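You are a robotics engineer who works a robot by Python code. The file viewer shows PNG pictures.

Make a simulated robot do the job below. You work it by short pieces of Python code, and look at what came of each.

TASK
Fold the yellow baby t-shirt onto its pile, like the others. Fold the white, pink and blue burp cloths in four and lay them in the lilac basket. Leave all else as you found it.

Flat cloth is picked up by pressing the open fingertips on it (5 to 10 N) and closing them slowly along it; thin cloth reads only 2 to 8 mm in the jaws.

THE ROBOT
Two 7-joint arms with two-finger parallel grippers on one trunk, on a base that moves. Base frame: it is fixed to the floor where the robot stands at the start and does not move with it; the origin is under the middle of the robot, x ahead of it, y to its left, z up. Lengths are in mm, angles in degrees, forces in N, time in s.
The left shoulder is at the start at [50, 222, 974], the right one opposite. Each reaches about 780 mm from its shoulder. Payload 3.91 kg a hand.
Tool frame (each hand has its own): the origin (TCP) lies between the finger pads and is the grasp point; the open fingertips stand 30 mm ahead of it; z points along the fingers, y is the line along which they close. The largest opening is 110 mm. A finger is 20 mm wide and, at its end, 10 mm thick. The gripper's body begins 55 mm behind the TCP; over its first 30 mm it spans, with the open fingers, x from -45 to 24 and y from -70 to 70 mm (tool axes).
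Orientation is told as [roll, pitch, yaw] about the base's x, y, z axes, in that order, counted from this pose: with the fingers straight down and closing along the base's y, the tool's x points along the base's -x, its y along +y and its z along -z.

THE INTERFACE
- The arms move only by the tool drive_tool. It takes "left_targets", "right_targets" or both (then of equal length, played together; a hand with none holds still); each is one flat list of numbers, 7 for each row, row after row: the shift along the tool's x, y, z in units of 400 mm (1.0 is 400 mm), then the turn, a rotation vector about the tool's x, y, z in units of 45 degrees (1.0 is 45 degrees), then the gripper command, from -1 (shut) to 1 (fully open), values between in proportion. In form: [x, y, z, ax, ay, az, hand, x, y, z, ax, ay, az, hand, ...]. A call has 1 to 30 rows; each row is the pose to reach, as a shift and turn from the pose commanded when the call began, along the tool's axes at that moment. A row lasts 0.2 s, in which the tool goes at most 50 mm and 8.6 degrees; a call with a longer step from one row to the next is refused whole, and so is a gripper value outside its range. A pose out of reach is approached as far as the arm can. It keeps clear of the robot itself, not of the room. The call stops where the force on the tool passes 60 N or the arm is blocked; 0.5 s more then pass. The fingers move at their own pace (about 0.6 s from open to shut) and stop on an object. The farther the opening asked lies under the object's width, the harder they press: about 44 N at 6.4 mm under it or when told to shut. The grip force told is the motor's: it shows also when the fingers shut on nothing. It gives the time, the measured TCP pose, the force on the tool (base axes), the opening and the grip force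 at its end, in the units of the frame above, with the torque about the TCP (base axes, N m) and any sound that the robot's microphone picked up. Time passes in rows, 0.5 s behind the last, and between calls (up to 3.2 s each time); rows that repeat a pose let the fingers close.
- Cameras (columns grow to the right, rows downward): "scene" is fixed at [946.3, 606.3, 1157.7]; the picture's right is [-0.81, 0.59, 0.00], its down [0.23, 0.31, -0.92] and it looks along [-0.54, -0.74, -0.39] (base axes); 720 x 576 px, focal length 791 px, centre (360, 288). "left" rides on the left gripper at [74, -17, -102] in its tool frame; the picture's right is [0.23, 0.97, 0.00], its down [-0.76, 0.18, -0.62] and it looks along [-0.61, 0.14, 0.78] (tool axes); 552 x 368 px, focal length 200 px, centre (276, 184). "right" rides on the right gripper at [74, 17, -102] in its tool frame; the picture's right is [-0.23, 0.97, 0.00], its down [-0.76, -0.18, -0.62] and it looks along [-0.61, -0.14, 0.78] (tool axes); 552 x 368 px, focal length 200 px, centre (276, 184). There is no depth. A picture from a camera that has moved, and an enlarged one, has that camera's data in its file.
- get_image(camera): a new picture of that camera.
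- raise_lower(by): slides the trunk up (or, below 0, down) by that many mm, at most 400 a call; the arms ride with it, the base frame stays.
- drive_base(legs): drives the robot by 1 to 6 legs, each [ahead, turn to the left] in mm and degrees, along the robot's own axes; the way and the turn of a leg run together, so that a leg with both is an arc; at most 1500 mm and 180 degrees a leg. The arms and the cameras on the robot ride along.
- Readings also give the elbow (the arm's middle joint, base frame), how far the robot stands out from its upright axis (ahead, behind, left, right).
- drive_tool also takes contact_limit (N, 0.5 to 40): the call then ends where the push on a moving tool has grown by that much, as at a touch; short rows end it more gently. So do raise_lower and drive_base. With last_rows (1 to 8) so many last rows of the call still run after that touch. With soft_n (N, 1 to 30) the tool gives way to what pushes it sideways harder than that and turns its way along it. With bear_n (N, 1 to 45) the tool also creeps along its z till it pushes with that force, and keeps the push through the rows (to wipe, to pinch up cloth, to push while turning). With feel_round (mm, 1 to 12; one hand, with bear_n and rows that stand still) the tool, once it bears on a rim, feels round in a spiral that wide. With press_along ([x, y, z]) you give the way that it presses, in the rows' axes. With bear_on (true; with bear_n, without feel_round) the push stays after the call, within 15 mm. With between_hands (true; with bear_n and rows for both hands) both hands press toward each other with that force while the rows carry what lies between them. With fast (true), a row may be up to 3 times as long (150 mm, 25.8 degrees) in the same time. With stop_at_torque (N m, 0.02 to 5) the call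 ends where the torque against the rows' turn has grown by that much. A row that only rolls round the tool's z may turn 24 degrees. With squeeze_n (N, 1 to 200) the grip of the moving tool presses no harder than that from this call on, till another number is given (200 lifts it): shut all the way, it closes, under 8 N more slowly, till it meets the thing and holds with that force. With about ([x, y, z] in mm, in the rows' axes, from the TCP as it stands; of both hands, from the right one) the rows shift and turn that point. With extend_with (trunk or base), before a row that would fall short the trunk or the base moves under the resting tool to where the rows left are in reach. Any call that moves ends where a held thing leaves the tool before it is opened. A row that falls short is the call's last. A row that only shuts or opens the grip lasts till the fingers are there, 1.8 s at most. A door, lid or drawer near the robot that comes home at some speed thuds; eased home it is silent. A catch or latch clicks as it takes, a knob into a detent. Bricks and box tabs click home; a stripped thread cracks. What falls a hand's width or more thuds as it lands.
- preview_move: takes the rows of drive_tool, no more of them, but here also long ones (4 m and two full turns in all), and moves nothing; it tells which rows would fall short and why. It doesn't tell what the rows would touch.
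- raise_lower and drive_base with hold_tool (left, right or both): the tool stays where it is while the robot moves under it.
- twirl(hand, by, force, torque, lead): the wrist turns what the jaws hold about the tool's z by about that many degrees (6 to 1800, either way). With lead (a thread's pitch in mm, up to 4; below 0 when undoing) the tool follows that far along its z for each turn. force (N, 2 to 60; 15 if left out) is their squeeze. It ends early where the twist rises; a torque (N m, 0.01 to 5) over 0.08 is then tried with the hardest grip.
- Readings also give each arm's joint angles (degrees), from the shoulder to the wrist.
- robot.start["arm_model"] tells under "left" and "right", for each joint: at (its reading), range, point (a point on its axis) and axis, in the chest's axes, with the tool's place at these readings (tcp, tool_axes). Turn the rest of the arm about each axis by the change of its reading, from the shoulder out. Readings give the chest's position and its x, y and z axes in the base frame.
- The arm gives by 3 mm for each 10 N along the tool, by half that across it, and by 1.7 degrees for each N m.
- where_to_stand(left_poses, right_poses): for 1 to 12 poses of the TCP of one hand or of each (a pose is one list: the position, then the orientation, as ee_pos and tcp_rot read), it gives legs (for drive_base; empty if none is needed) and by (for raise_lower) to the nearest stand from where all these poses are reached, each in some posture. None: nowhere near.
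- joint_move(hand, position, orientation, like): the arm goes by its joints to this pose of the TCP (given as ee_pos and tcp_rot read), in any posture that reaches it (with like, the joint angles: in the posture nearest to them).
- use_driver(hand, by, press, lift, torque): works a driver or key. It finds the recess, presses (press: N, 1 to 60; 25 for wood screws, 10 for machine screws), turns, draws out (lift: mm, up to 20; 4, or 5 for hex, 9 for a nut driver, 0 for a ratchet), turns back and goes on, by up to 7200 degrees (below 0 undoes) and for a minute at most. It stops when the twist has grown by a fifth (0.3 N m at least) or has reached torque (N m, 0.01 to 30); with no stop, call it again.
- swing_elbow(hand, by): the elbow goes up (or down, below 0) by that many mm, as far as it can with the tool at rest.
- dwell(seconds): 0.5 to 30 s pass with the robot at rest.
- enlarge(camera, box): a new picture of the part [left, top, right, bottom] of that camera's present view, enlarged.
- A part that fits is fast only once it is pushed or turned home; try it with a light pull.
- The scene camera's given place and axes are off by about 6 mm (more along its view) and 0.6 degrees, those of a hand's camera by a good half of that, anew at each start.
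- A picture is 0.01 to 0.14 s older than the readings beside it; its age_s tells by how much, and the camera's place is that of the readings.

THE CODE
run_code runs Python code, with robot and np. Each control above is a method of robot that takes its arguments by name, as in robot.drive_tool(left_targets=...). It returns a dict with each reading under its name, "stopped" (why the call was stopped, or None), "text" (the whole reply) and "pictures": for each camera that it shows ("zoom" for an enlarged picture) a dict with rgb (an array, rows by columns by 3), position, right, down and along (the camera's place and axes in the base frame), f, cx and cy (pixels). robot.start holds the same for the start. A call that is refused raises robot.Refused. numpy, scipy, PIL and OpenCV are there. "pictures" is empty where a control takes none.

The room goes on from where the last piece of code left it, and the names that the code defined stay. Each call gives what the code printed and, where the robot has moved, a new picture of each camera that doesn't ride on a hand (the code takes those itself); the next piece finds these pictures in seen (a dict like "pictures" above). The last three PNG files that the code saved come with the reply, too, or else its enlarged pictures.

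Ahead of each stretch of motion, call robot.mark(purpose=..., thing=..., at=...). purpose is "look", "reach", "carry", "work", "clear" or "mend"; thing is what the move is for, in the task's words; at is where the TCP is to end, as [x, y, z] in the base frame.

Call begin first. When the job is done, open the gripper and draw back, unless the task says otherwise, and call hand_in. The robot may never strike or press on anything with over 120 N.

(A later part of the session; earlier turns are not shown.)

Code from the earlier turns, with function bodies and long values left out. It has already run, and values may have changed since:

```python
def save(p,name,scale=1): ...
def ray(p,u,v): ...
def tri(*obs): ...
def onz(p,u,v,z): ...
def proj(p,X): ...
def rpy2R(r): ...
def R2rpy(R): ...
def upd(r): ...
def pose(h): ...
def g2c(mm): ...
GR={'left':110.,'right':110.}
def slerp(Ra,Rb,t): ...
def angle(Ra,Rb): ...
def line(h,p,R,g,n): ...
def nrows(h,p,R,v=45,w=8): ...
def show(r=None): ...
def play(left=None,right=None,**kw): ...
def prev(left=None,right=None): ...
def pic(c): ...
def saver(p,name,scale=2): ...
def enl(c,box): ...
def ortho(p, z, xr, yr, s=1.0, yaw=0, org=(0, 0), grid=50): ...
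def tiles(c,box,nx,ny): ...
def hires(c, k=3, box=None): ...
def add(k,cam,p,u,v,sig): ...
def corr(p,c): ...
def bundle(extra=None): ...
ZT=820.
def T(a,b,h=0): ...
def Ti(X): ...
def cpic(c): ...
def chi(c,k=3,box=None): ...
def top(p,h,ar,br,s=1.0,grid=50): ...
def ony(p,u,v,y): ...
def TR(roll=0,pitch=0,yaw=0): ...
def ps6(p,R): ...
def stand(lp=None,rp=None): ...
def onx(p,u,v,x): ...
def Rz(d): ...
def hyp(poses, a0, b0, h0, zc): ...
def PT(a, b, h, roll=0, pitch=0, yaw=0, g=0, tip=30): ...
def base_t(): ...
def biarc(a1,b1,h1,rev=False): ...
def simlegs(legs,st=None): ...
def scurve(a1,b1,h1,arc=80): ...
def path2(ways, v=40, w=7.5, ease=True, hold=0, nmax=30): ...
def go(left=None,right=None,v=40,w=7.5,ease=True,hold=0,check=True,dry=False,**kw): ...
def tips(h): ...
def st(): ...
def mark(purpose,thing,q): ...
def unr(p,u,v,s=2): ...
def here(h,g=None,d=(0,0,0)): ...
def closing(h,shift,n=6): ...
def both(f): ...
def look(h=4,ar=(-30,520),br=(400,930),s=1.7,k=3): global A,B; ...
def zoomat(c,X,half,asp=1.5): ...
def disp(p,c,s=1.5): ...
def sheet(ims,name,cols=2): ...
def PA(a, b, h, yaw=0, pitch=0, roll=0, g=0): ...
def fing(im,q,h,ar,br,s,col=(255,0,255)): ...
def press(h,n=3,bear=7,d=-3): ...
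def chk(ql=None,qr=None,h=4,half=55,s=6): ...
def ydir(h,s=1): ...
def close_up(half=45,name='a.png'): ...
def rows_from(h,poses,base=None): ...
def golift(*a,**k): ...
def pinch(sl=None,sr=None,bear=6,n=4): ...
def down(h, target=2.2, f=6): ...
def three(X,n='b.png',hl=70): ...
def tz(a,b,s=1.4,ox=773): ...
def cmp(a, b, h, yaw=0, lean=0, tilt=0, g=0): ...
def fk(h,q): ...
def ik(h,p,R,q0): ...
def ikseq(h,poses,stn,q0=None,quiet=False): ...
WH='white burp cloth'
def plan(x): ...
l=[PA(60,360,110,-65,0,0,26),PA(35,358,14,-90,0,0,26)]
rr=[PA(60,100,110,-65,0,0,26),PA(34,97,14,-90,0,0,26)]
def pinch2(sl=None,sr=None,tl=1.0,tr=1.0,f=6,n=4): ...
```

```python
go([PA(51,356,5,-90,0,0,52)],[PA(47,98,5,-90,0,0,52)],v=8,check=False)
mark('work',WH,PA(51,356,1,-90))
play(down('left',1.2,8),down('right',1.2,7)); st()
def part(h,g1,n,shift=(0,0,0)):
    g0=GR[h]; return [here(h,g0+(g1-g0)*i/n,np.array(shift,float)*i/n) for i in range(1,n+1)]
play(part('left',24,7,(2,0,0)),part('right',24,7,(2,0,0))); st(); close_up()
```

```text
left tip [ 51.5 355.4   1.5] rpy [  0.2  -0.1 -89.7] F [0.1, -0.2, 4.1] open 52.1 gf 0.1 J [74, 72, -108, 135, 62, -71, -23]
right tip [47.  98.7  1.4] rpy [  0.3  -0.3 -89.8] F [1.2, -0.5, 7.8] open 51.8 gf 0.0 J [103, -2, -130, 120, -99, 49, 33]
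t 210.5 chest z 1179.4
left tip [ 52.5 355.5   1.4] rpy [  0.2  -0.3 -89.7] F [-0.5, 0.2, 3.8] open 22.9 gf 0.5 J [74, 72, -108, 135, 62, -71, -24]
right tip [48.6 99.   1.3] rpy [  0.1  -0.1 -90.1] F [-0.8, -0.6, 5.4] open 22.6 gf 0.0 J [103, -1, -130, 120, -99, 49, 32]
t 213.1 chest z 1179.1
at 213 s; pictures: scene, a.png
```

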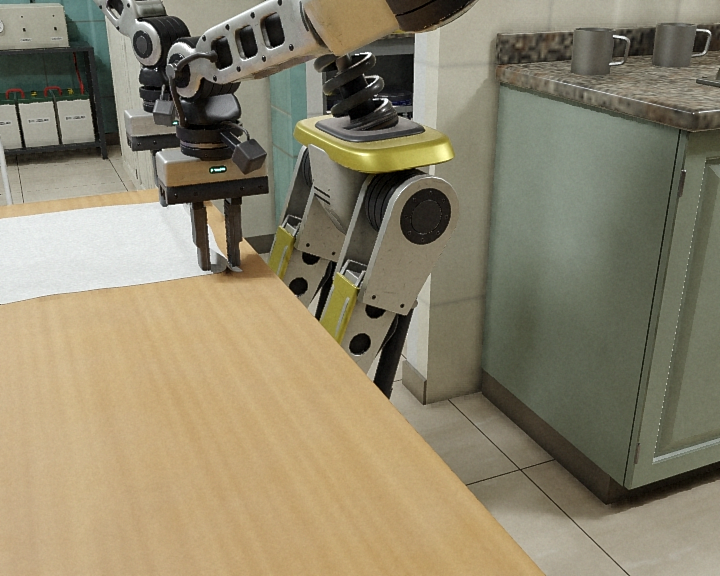

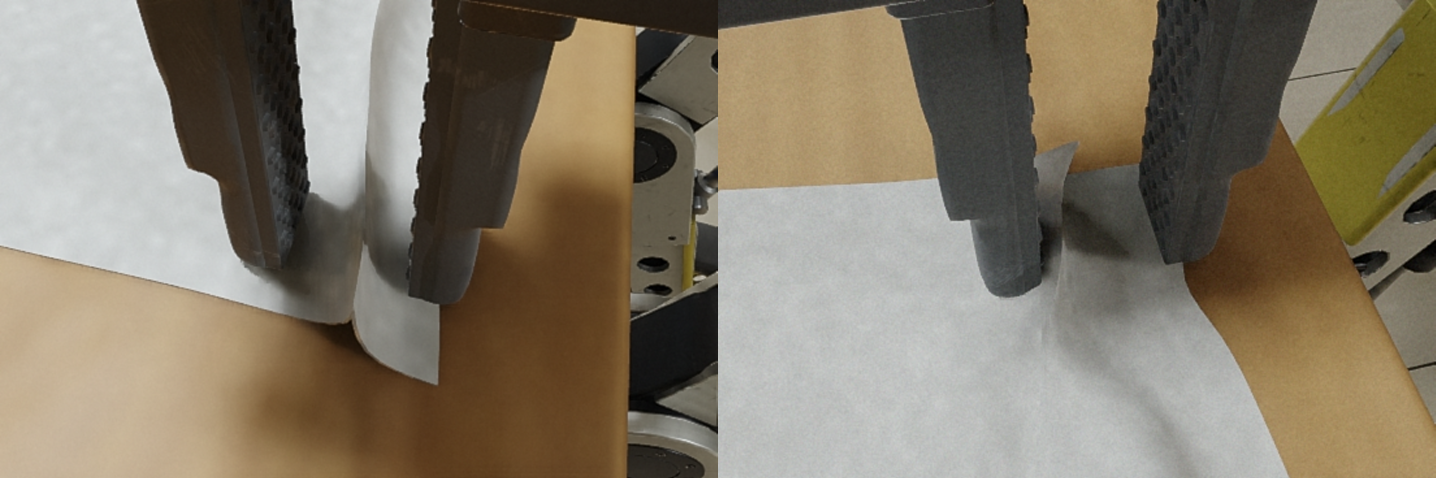

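```python
GR['left']=23;GR['right']=23
a_=part('left',0,4,(1,0,0)); b_=part('right',0,4,(1,0,0))
play(a_+a_[-1:],b_+b_[-1:]); st(); close_up(55)
```

```text
STOPPED: stopped in row 2 (right hand): the held thing left the tool; the commanded pose is now the measured one
left tip [ 52.8 355.6   1.8] rpy [ -0.2  -0.1 -89.8] F [0.1, 1.3, -1.0] open 10.2 gf 0.0 J [74, 71, -107, 135, 63, -71, -24]
right tip [49.2 99.1  1.7] rpy [  0.2   0.  -90.1] F [-0.2, 0.4, 0.7] open 10.2 gf 0.1 J [103, -1, -130, 120, -99, 49, 33]
t 214.6 chest z 1178.9
at 215 s; pictures: scene, a.png
```

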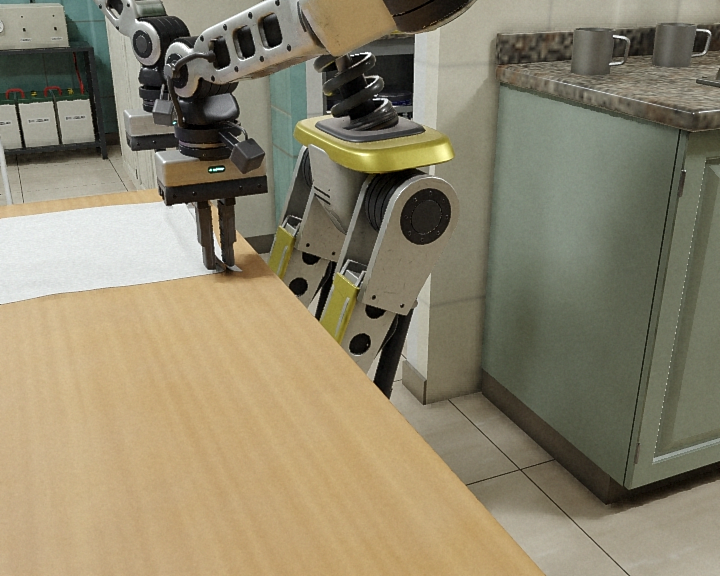

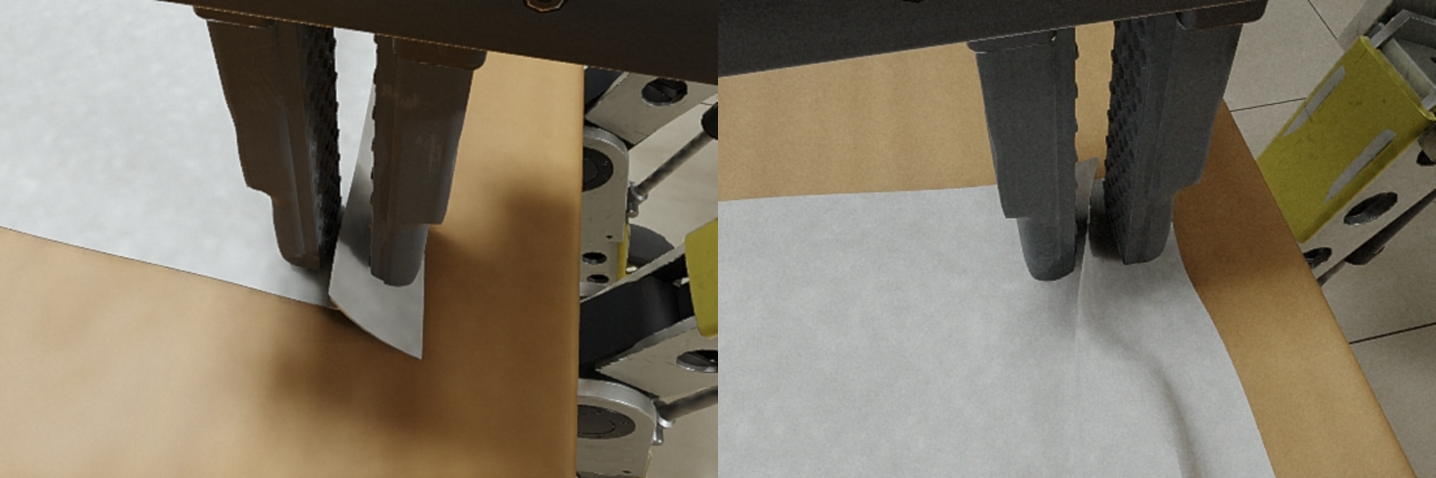

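```python
GR['left']=10;GR['right']=10
def shut(h): return [here(h,10,(0,0,-1.5)),here(h,0,(0,0,-1.8)),here(h,0,(0,0,-1.8))]
play(shut('left'),shut('right')); st(); close_up(55)
```

```text
left tip [ 52.7 355.4   1.4] rpy [ -0.1   0.  -89.8] F [-0.5, 1.5, 4.1] open 2.2 gf 8.1 J [74, 71, -108, 135, 62, -71, -24]
right tip [49.4 99.5  1.4] rpy [  0.3   0.  -90.1] F [-0.8, -0.1, 5.6] open 2.2 gf 8.3 J [103, -1, -130, 120, -99, 49, 33]
t 220.0 chest z 1179.1
at 220 s; pictures: scene, a.png
```

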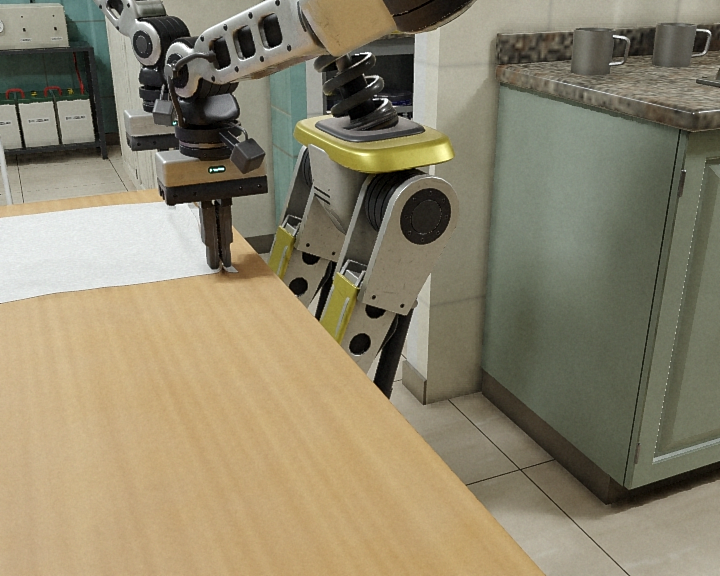

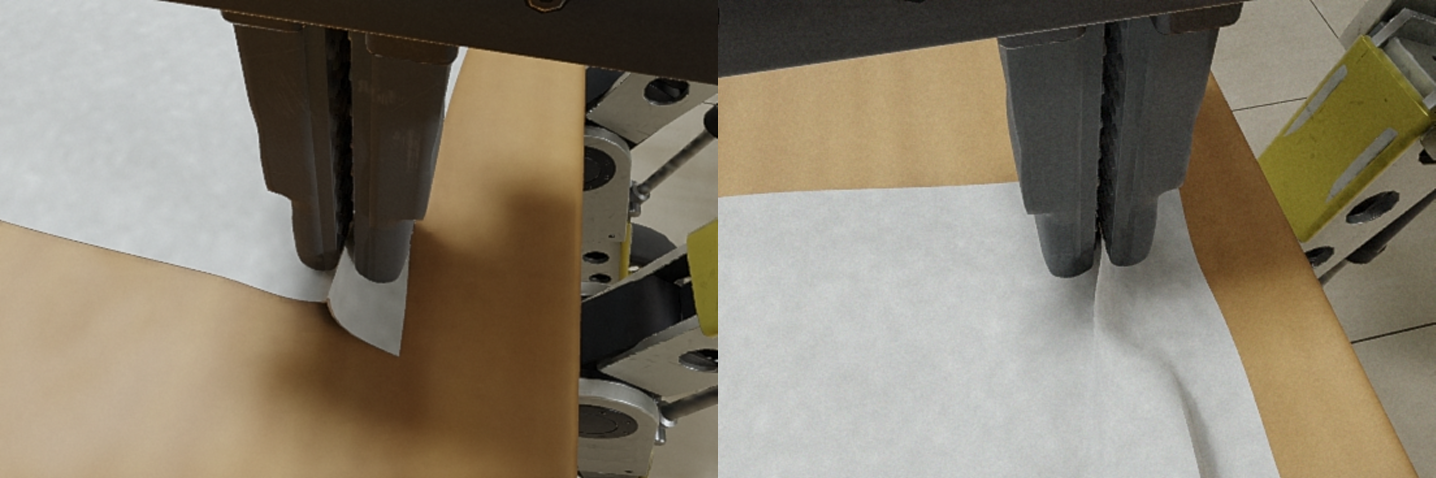

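```python
arc=[(53,14,0,0),(70,60,0.1,0),(110,94,0.3,0),(158,106,0.5,-3),(210,92,0.75,-9),(246,55,0.9,-14),(258,18,1,-17)]
l=[PA(a+1,355.5-9*t,h,-90,0,r_) for a,h,t,r_ in arc]; rr=[PA(a-2,99.5-10*t,h,-90,0,r_) for a,h,t,r_ in arc]
mark('work',WH,l[-1]); golift(l,rr,v=20); st()
saver(cpic('left'),'a.png',2); saver(cpic('right'),'b.png',2); save(enl('scene',[0,170,240,330]),'c.png',1.3)
```

```text
left tip [259.3 346.9  17.5] rpy [-16.7  -0.1 -89.9] F [-0.3, 1.1, 0.7] open 2.2 gf 7.7 J [80, 34, -98, 68, 96, -88, -59]
right tip [255.8  88.9  17.6] rpy [-16.7   0.1 -90.1] F [1.0, -1.8, 1.3] open 2.2 gf 7.9 J [88, 4, -117, 60, -62, 76, -39]
t 224.4 chest z 1179.0
at 224 s; pictures: scene, a.png, b.png, c.png
```

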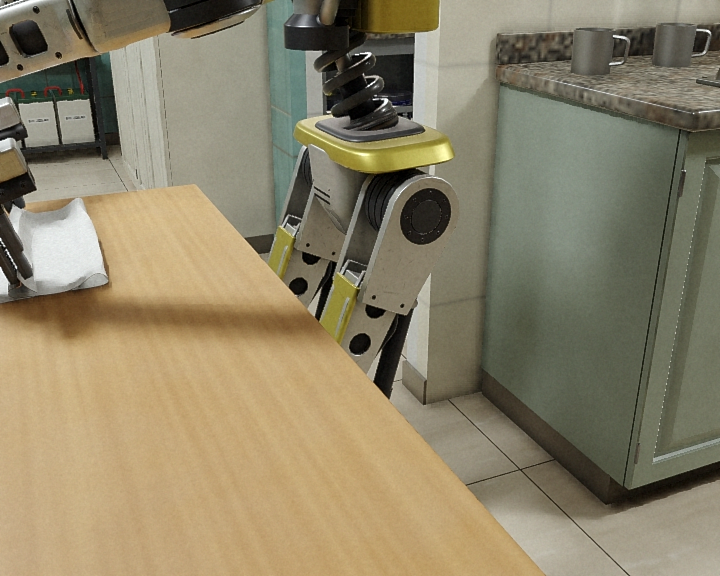

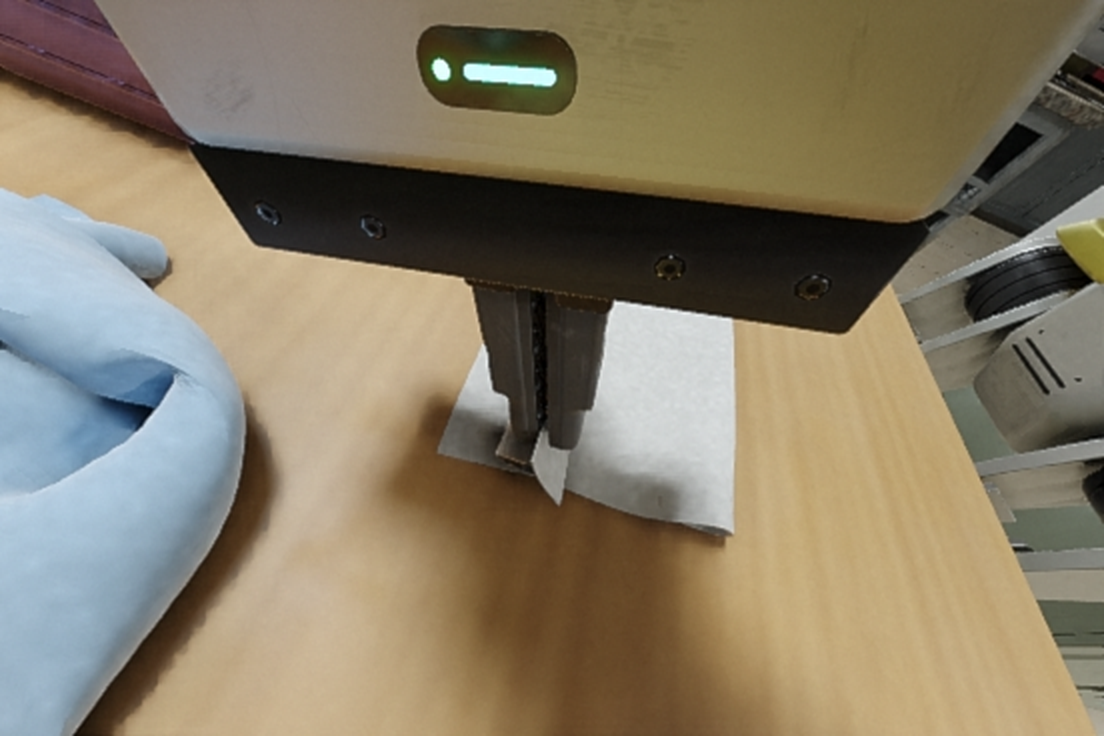

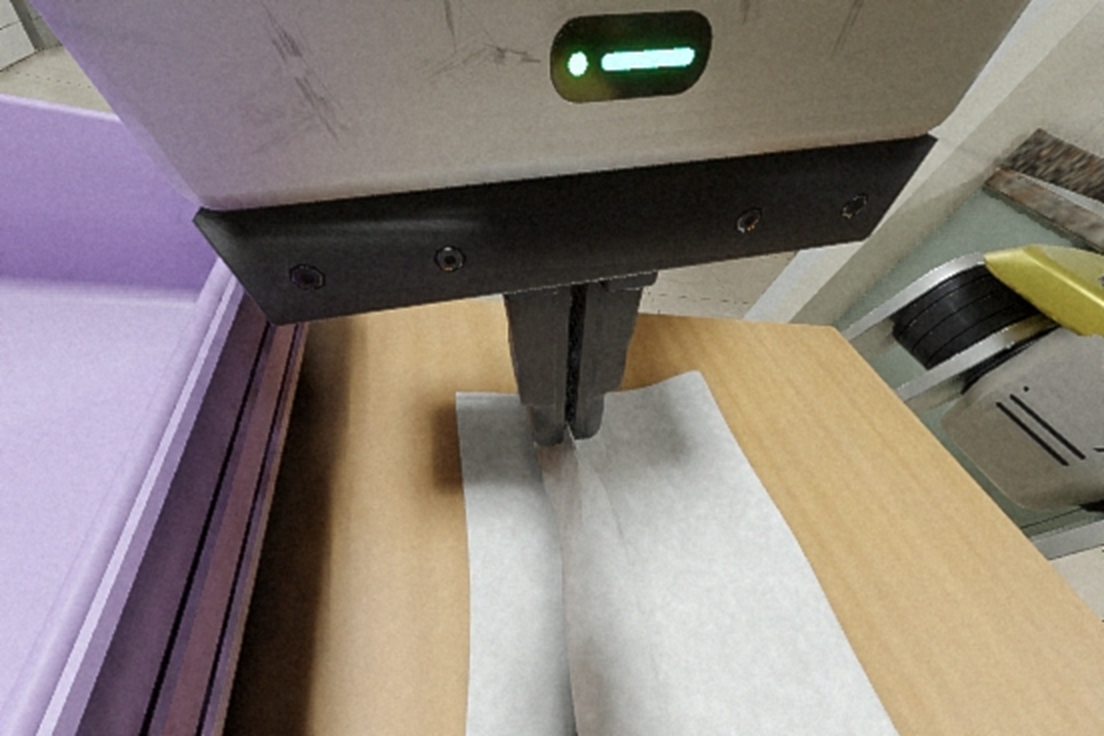

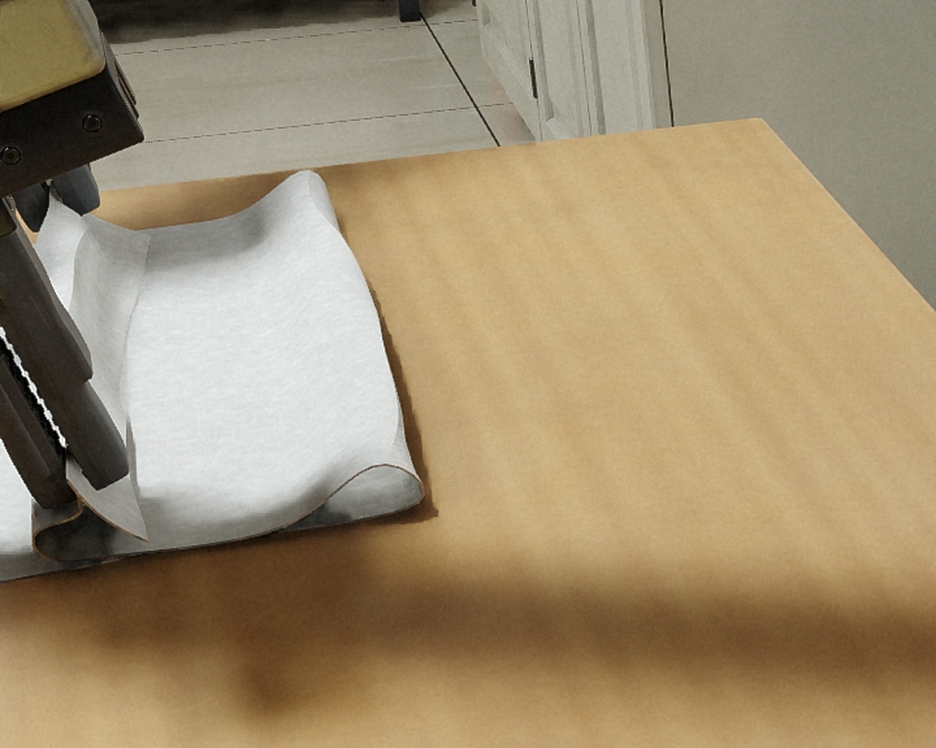

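```python
A=cpic('left'); B=cpic('right')
print('farL',Ti(onz(A,*unr(A,438,455),ZT+1)),'foldL',Ti(onz(A,*unr(A,733,534),ZT+5)),Ti(onz(A,*unr(A,734,330),ZT+4)))
print('farR',Ti(onz(B,*unr(B,456,392),ZT+1)),Ti(onz(B,*unr(B,468,730),ZT+1)),'foldR',Ti(onz(B,*unr(B,699,373),ZT+10)),Ti(onz(B,*unr(B,790,525),ZT+4)),Ti(onz(B,*unr(B,890,730),ZT+4)))
```

```text
farL [293.  364.2   1. ] foldL [168.2 356.8   5. ] [160. 231.   4.]
farR [289.5  61.    1. ] [294.2 168.1   1. ] foldR [165.6  56.3  10. ] [156.7 134.4   4. ] [164.1 198.6   4. ]
at 224 s; pictures: none, as the robot has not moved
```

```python
arc=[(240,55,-12),(185,98,-5),(115,100,0)]
l=[PA(a+1,347,h,-90,0,r_) for a,h,r_ in arc]; rr=[PA(a-2,88,h,-90,0,r_) for a,h,r_ in arc]
arc=[(150,98,-4),(190,78,-12),(214,45,-18),(223,15,-22)]
l+=[PA(a+1,347,h,-90,0,r_) for a,h,r_ in arc]; rr+=[PA(a-2,87,h,-90,0,r_) for a,h,r_ in arc]
mark('mend',WH,l[-1]); go(l,rr,v=20); st()
A=chi('left',3); B=chi('right',3); C=chi('scene',2,[0,144,360,432])
sheet([top(A,3,(100,340),(30,420),1.9),top(B,3,(100,340),(30,420),1.9),top(C,3,(100,340),(30,420),1.9)],'a.png',2); save(enl('scene',[0,170,240,330]),'c.png',1.3)
```

```text
left tip [223.6 347.   15.3] rpy [-22.1  -0.2 -90. ] F [0.4, -0.5, 0.0] open 2.2 gf 7.3 J [79, 37, -100, 73, 99, -90, -57]
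right tip [220.7  87.6  15.4] rpy [-22.1   0.  -89.9] F [1.5, -1.4, -0.8] open 2.2 gf 9.0 J [88, 6, -118, 64, -60, 77, -37]
t 229.3 chest z 1178.9
at 229 s; pictures: scene, a.png, c.png
```

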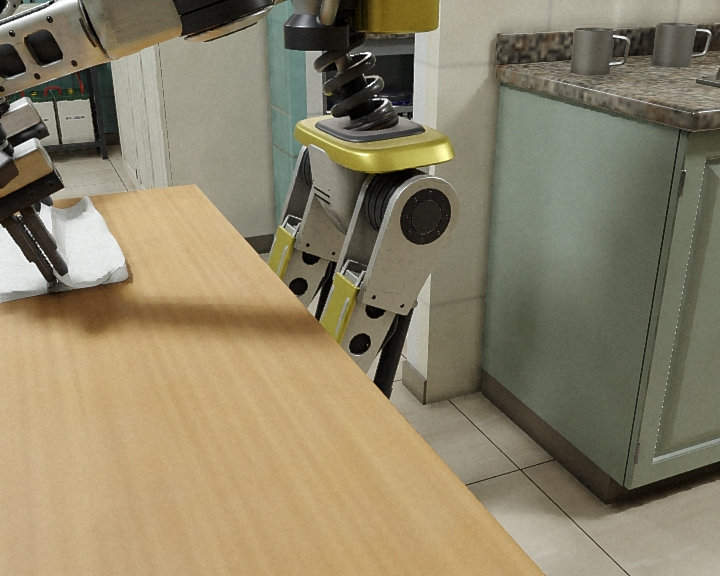

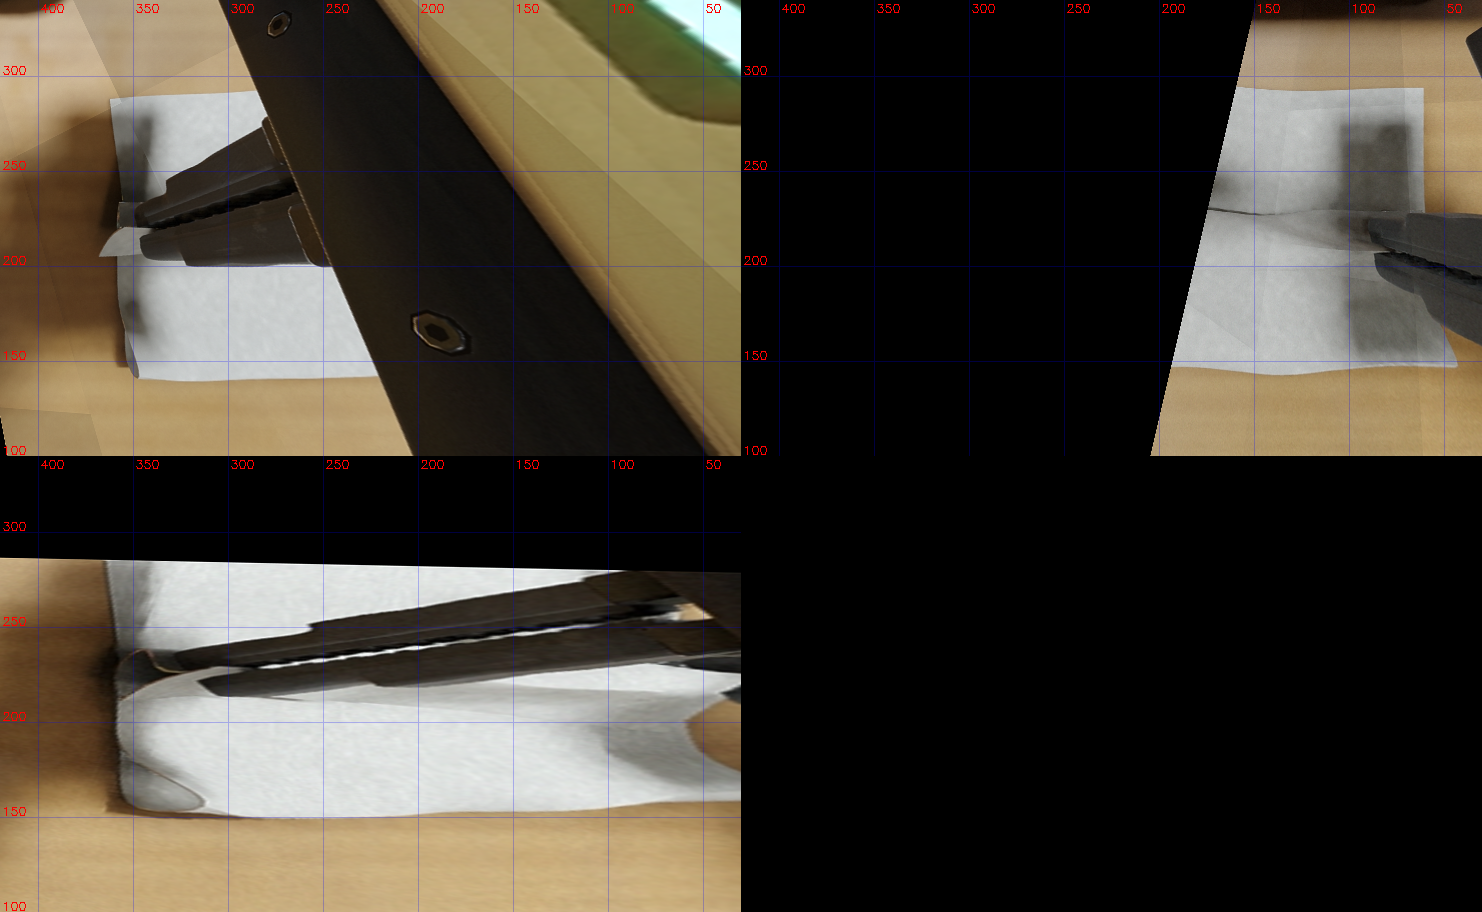

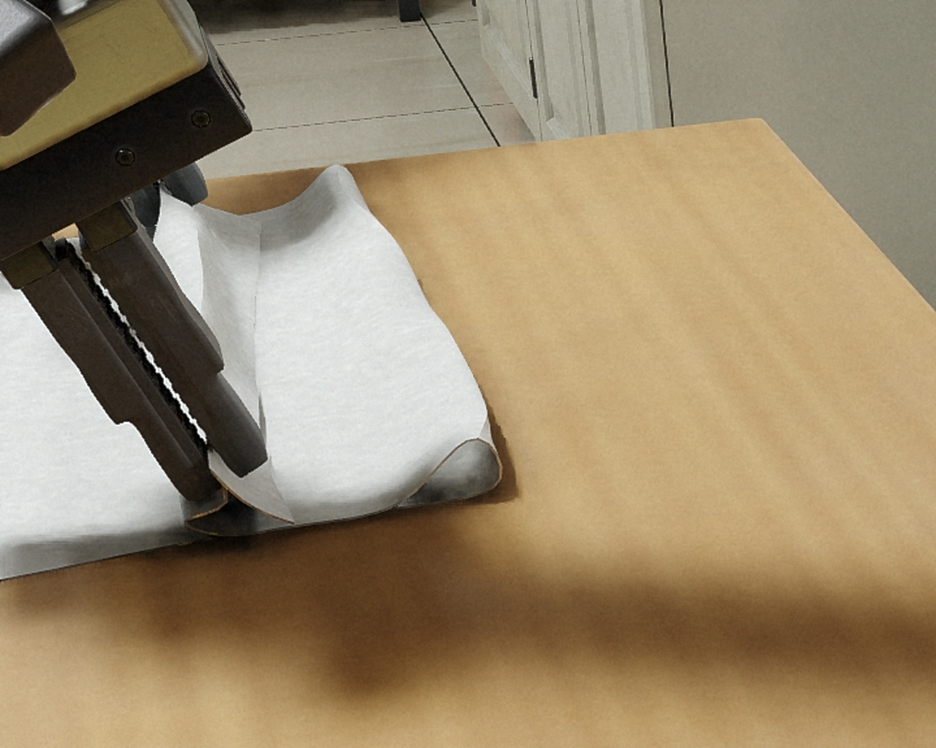

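```python
mark('clear',WH,PA(300,347,40,-90))
go([PA(226,347,17,-90,0,-14,20),PA(226,347,16,-90,0,-3,46)],[PA(223,87,17,-90,0,-14,20),PA(223,87,16,-90,0,-3,46)],v=4,w=5,check=False); st()
close_up(65); save(enl('scene',[0,170,240,330]),'c.png',1.3)
```

```text
left tip [226.5 346.9  15.9] rpy [ -3.1   0.3 -90. ] F [0.1, 1.6, -0.6] open 45.9 gf 0.0 J [80, 48, -100, 95, 83, -76, -44]
right tip [223.7  86.3  16.2] rpy [ -3.    0.1 -89.9] F [1.8, 0.4, 0.6] open 46.5 gf 0.0 J [98, 9, -125, 87, -75, 58, -17]
t 230.9 chest z 1180.6
at 231 s; pictures: scene, a.png, c.png
```

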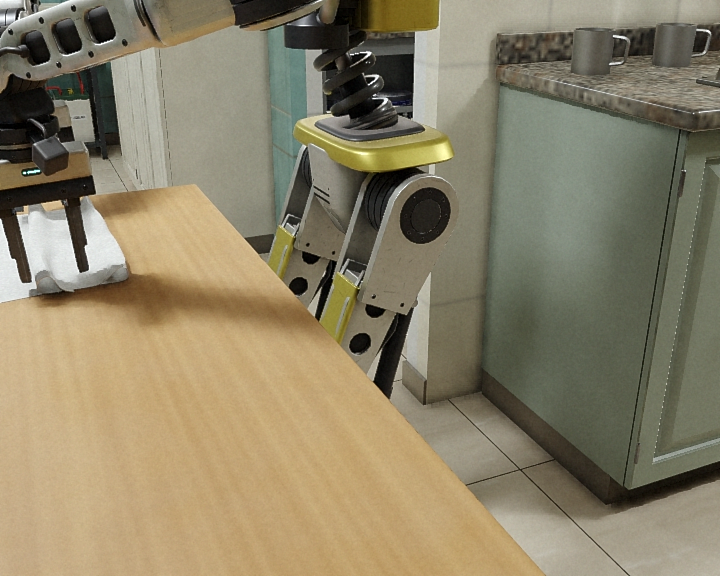

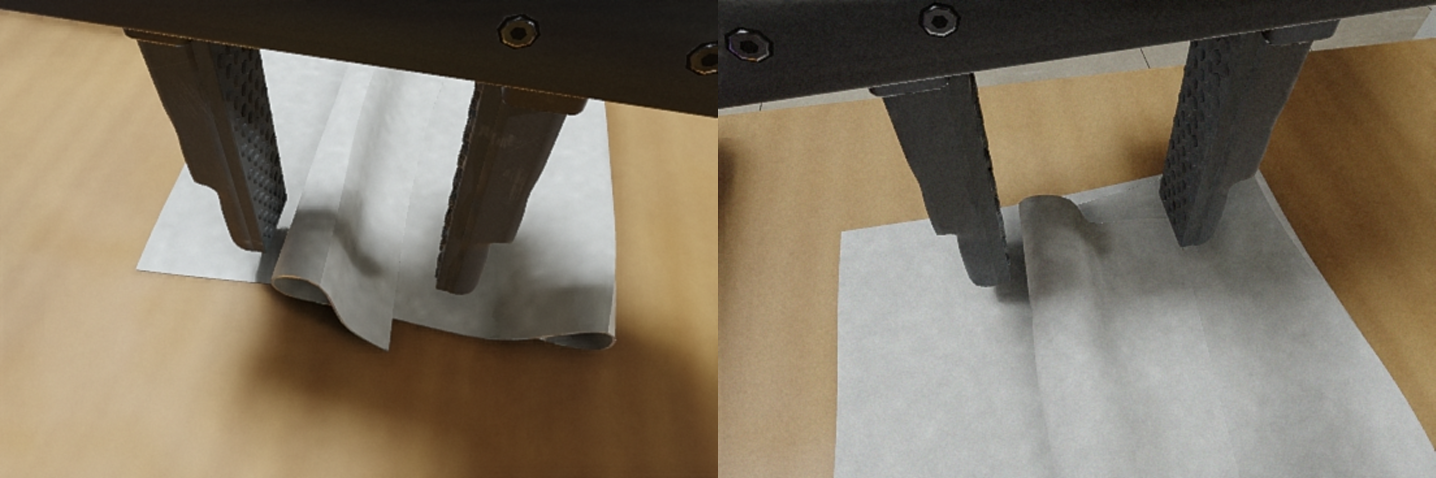

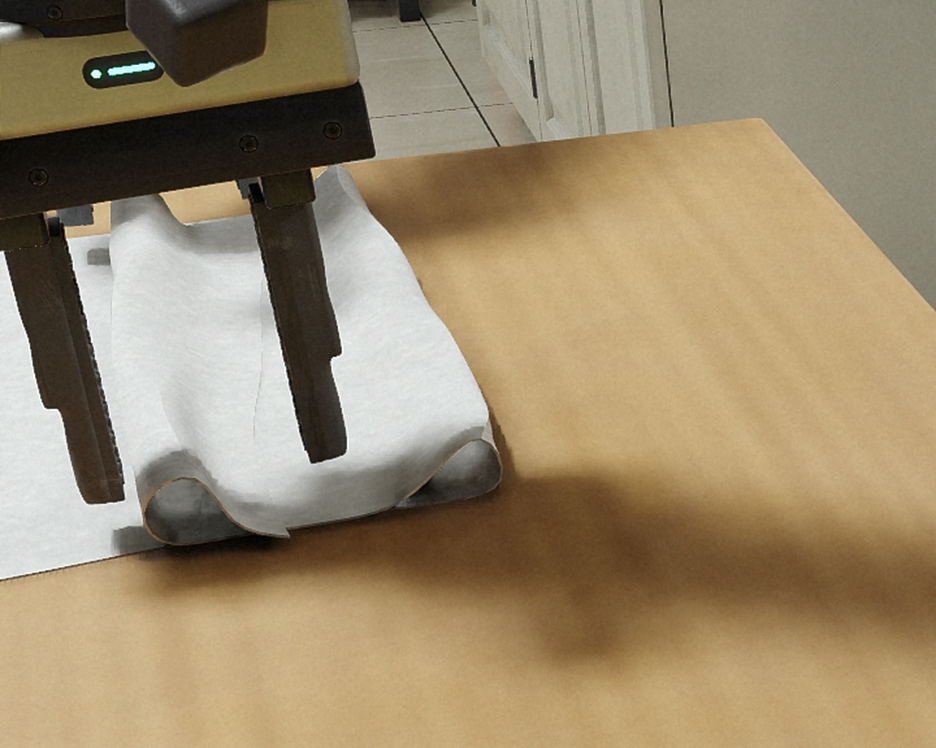

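```python
sw=[(224,7.5,6,44),(255,6.8,6,40),(290,6,6,28),(305,6,6,22),(305,45,6,22)]
mark('work',WH,PA(305,340,6,-90))
go([PA(a,338,h,-90,0,r_,g) for a,h,r_,g in sw],[PA(a,90,h,-90,0,r_,g) for a,h,r_,g in sw],v=9)
go([PA(280,360,150,-90,0,3,40)],[PA(215,85,150,-90,0,0,40)]); st()
A=chi('left',3); B=chi('right',3)
sheet([top(A,3,(100,340),(30,420),1.9),top(B,3,(100,340),(30,420),1.9)],'a.png',2); save(enl('scene',[0,170,240,330]),'c.png',1.3)
```

```text
left tip [280.  360.8 151. ] rpy [  3.   -0.4 -90.1] F [-0.4, 1.3, -2.4] open 40.0 gf 0.1 J [94, 48, -93, 92, 91, -87, -50]
right tip [215.2  84.5 149.8] rpy [  0.2   0.4 -90. ] F [0.5, -0.5, 0.8] open 40.3 gf 0.0 J [114, 15, -116, 98, -69, 68, -14]
t 236.3 chest z 1179.5
at 236 s; pictures: scene, a.png, c.png
```

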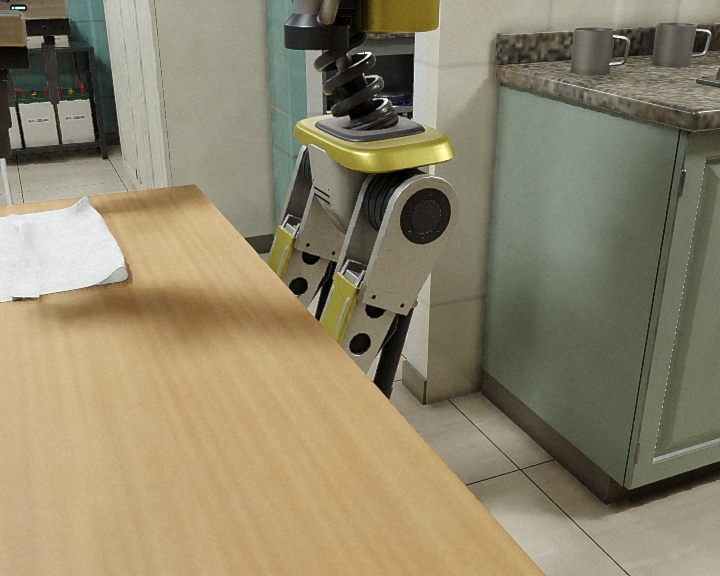

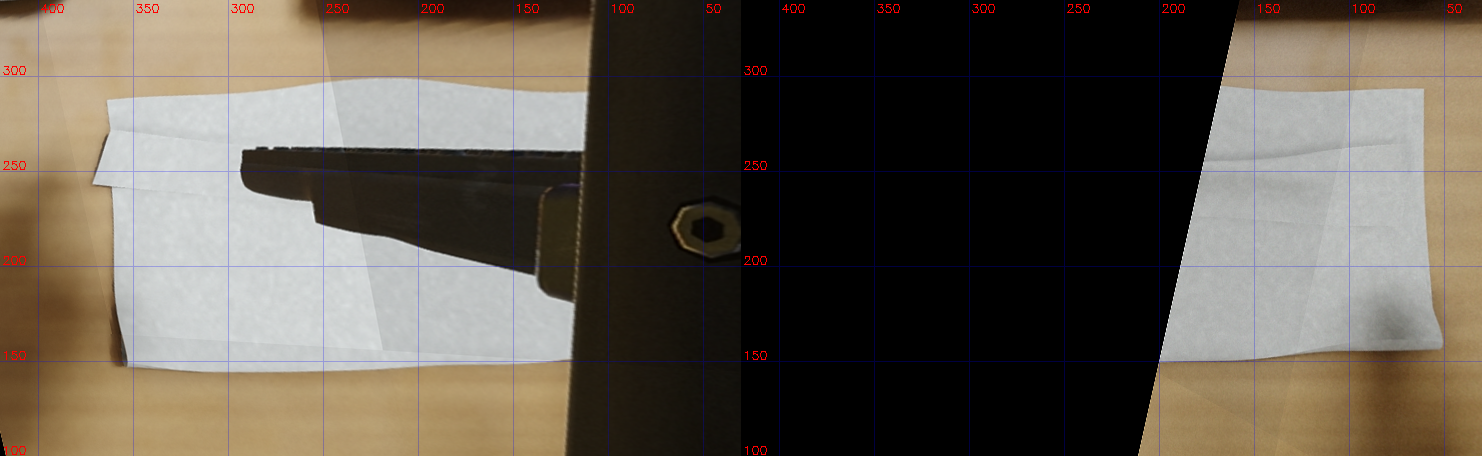

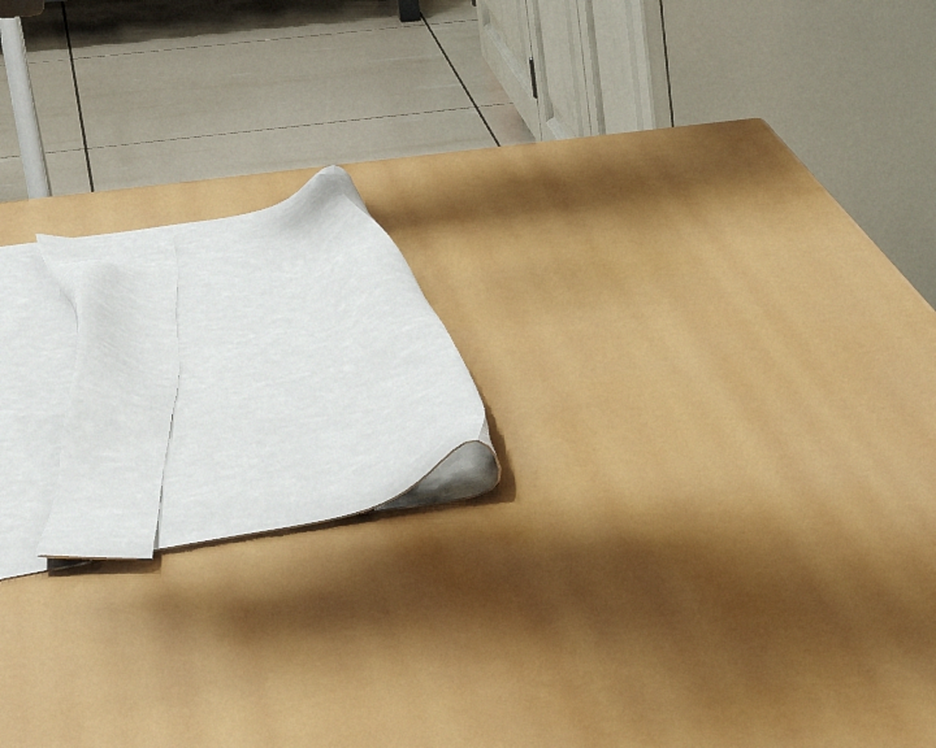

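```python
mark('mend',WH,PA(252,300,2.5,-90))
go([PA(225,310,60,-90,0,0,10),PA(208,303,7,-90,0,0,6)],[PA(202,120,60,-90,0,0,10),PA(200,128,7,-90,0,0,6)],v=30)
play(down('left',2.4,5),down('right',2.4,3)); st()
play(part('left',56,8,(25,0,0)),part('right',56,8,(25,0,0))); st(); close_up(75)
```

```text
left tip [208.6 303.2   1.6] rpy [  0.1   0.3 -90. ] F [0.2, 0.4, 3.9] open 6.2 gf 0.1 J [79, 45, -102, 102, 77, -72, -33]
right tip [199.6 127.6   2.2] rpy [ -0.   -0.5 -89.9] F [-0.3, 1.3, 0.2] open 5.6 gf 0.0 J [97, 1, -126, 87, -80, 56, -7]
t 239.0 chest z 1179.9
left tip [233.5 303.2   1.7] rpy [  0.    0.3 -90. ] F [0.3, 1.8, 0.5] open 55.5 gf 0.1 J [79, 42, -101, 96, 80, -73, -37]
right tip [224.6 127.3   2.1] rpy [ -0.1  -0.4 -90.3] F [0.8, 0.4, 0.5] open 55.5 gf 0.1 J [95, 1, -124, 81, -78, 58, -12]
t 241.0 chest z 1179.8
at 241 s; pictures: scene, a.png
```

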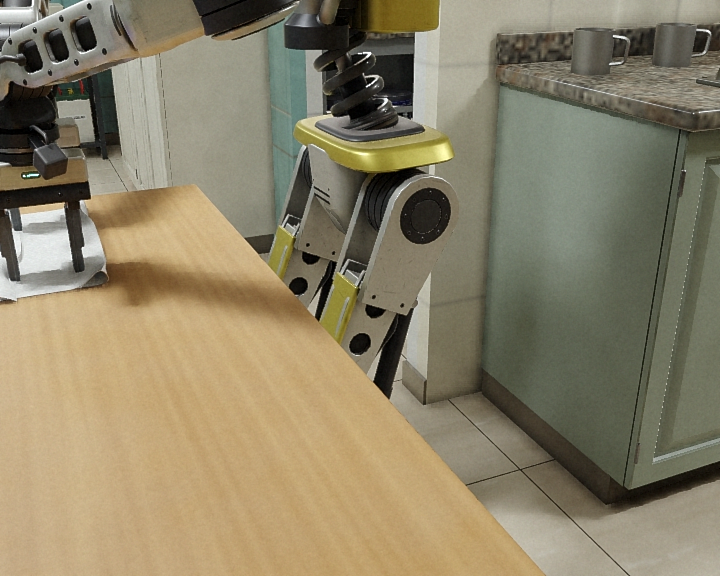

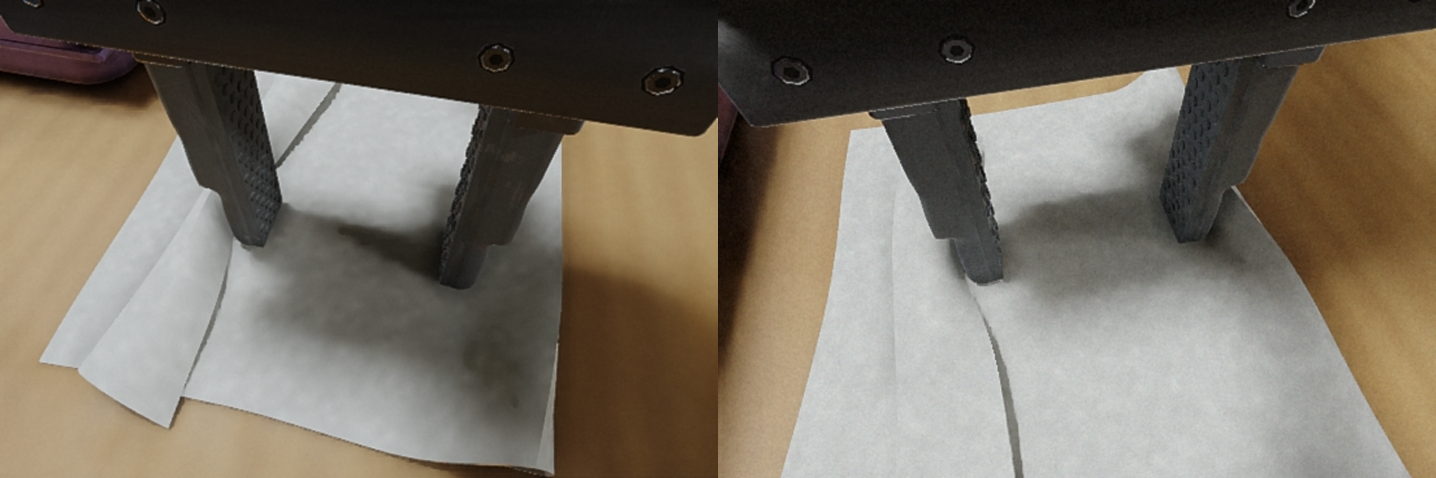

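```python
def rollopen(h,g1,n,fix=1,lift=1.3,aim=-0.3):
    # near finger presses (aim), far finger stands `lift` higher than the pressed cloth
    t=tips(h); g0=GR[h]; out=[]
    for i in range(0,n+1):
        g=g0+(g1-g0)*i/n; ro=np.degrees((lift+1.6-aim)/(g+10))
        out.append(PA(t[0]-fix*(g-g0)/2,t[1],aim+np.radians(ro)*(g/2+5),-90,0,ro,g))
    return out[:1]+out
play(rollopen('left',108,9,lift=0.3,aim=0.0),rollopen('right',108,9,lift=0.3,aim=0.3)); st(); close_up(90)
```

```text
left tip [208.  303.    2.1] rpy [  0.7  -0.1 -90.1] F [1.6, -0.8, 2.4] open 107.6 gf 0.1 J [78, 46, -102, 103, 77, -72, -33]
right tip [199.3 127.8   2. ] rpy [  0.5   0.1 -89.7] F [1.8, -1.7, 4.6] open 108.2 gf 0.0 J [97, 2, -125, 88, -81, 55, -6]
t 243.6 chest z 1179.8
at 244 s; pictures: scene, a.png
```

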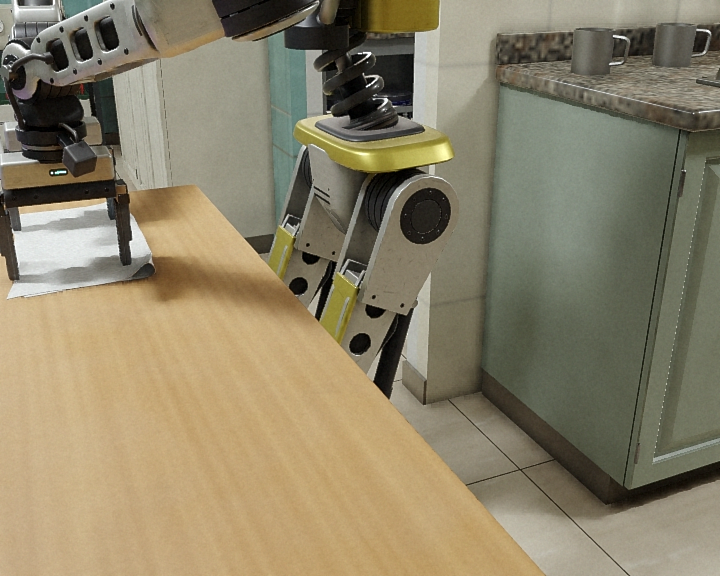

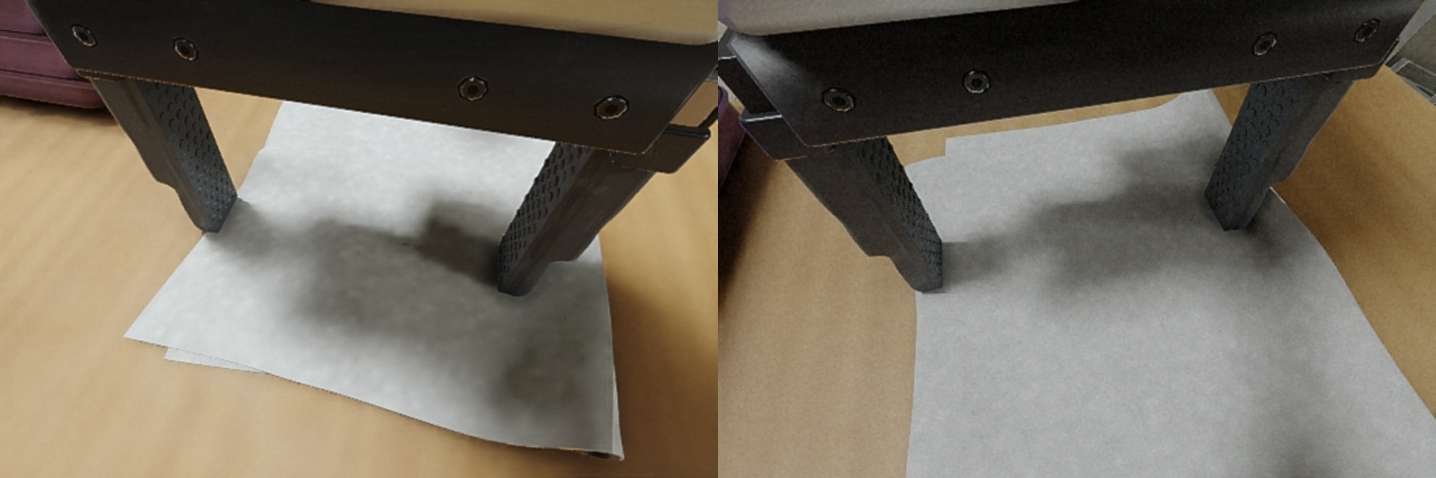

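```python
mark('reach',WH,PA(255,213,3,-180))
golift([PA(208,303,30,-90,0,0,104),PA(260,330,150,-135,-4,0,60)],[PA(199,128,30,-90,0,0,104),PA(140,130,150,-135,4,0,60)]); st()
A=chi('left',3); B=chi('right',3)
sheet([top(A,2,(70,330),(30,420),1.9),top(B,2,(70,330),(30,420),1.9)],'a.png',2); save(enl('scene',[0,170,240,330]),'c.png',1.3)
```

```text
left tip [259.1 330.4 148.5] rpy [   0.2   -3.7 -134.9] F [-0.2, 0.0, -1.1] open 59.5 gf 0.1 J [92, 46, -92, 92, 95, -90, -92]
right tip [138.8 130.2 149.7] rpy [ 1.000e-01  4.300e+00 -1.352e+02] F [0.1, -0.3, 1.2] open 60.5 gf 0.0 J [121, 7, -117, 110, -70, 58, 49]
t 246.0 chest z 1180.0
at 246 s; pictures: scene, a.png, c.png
```

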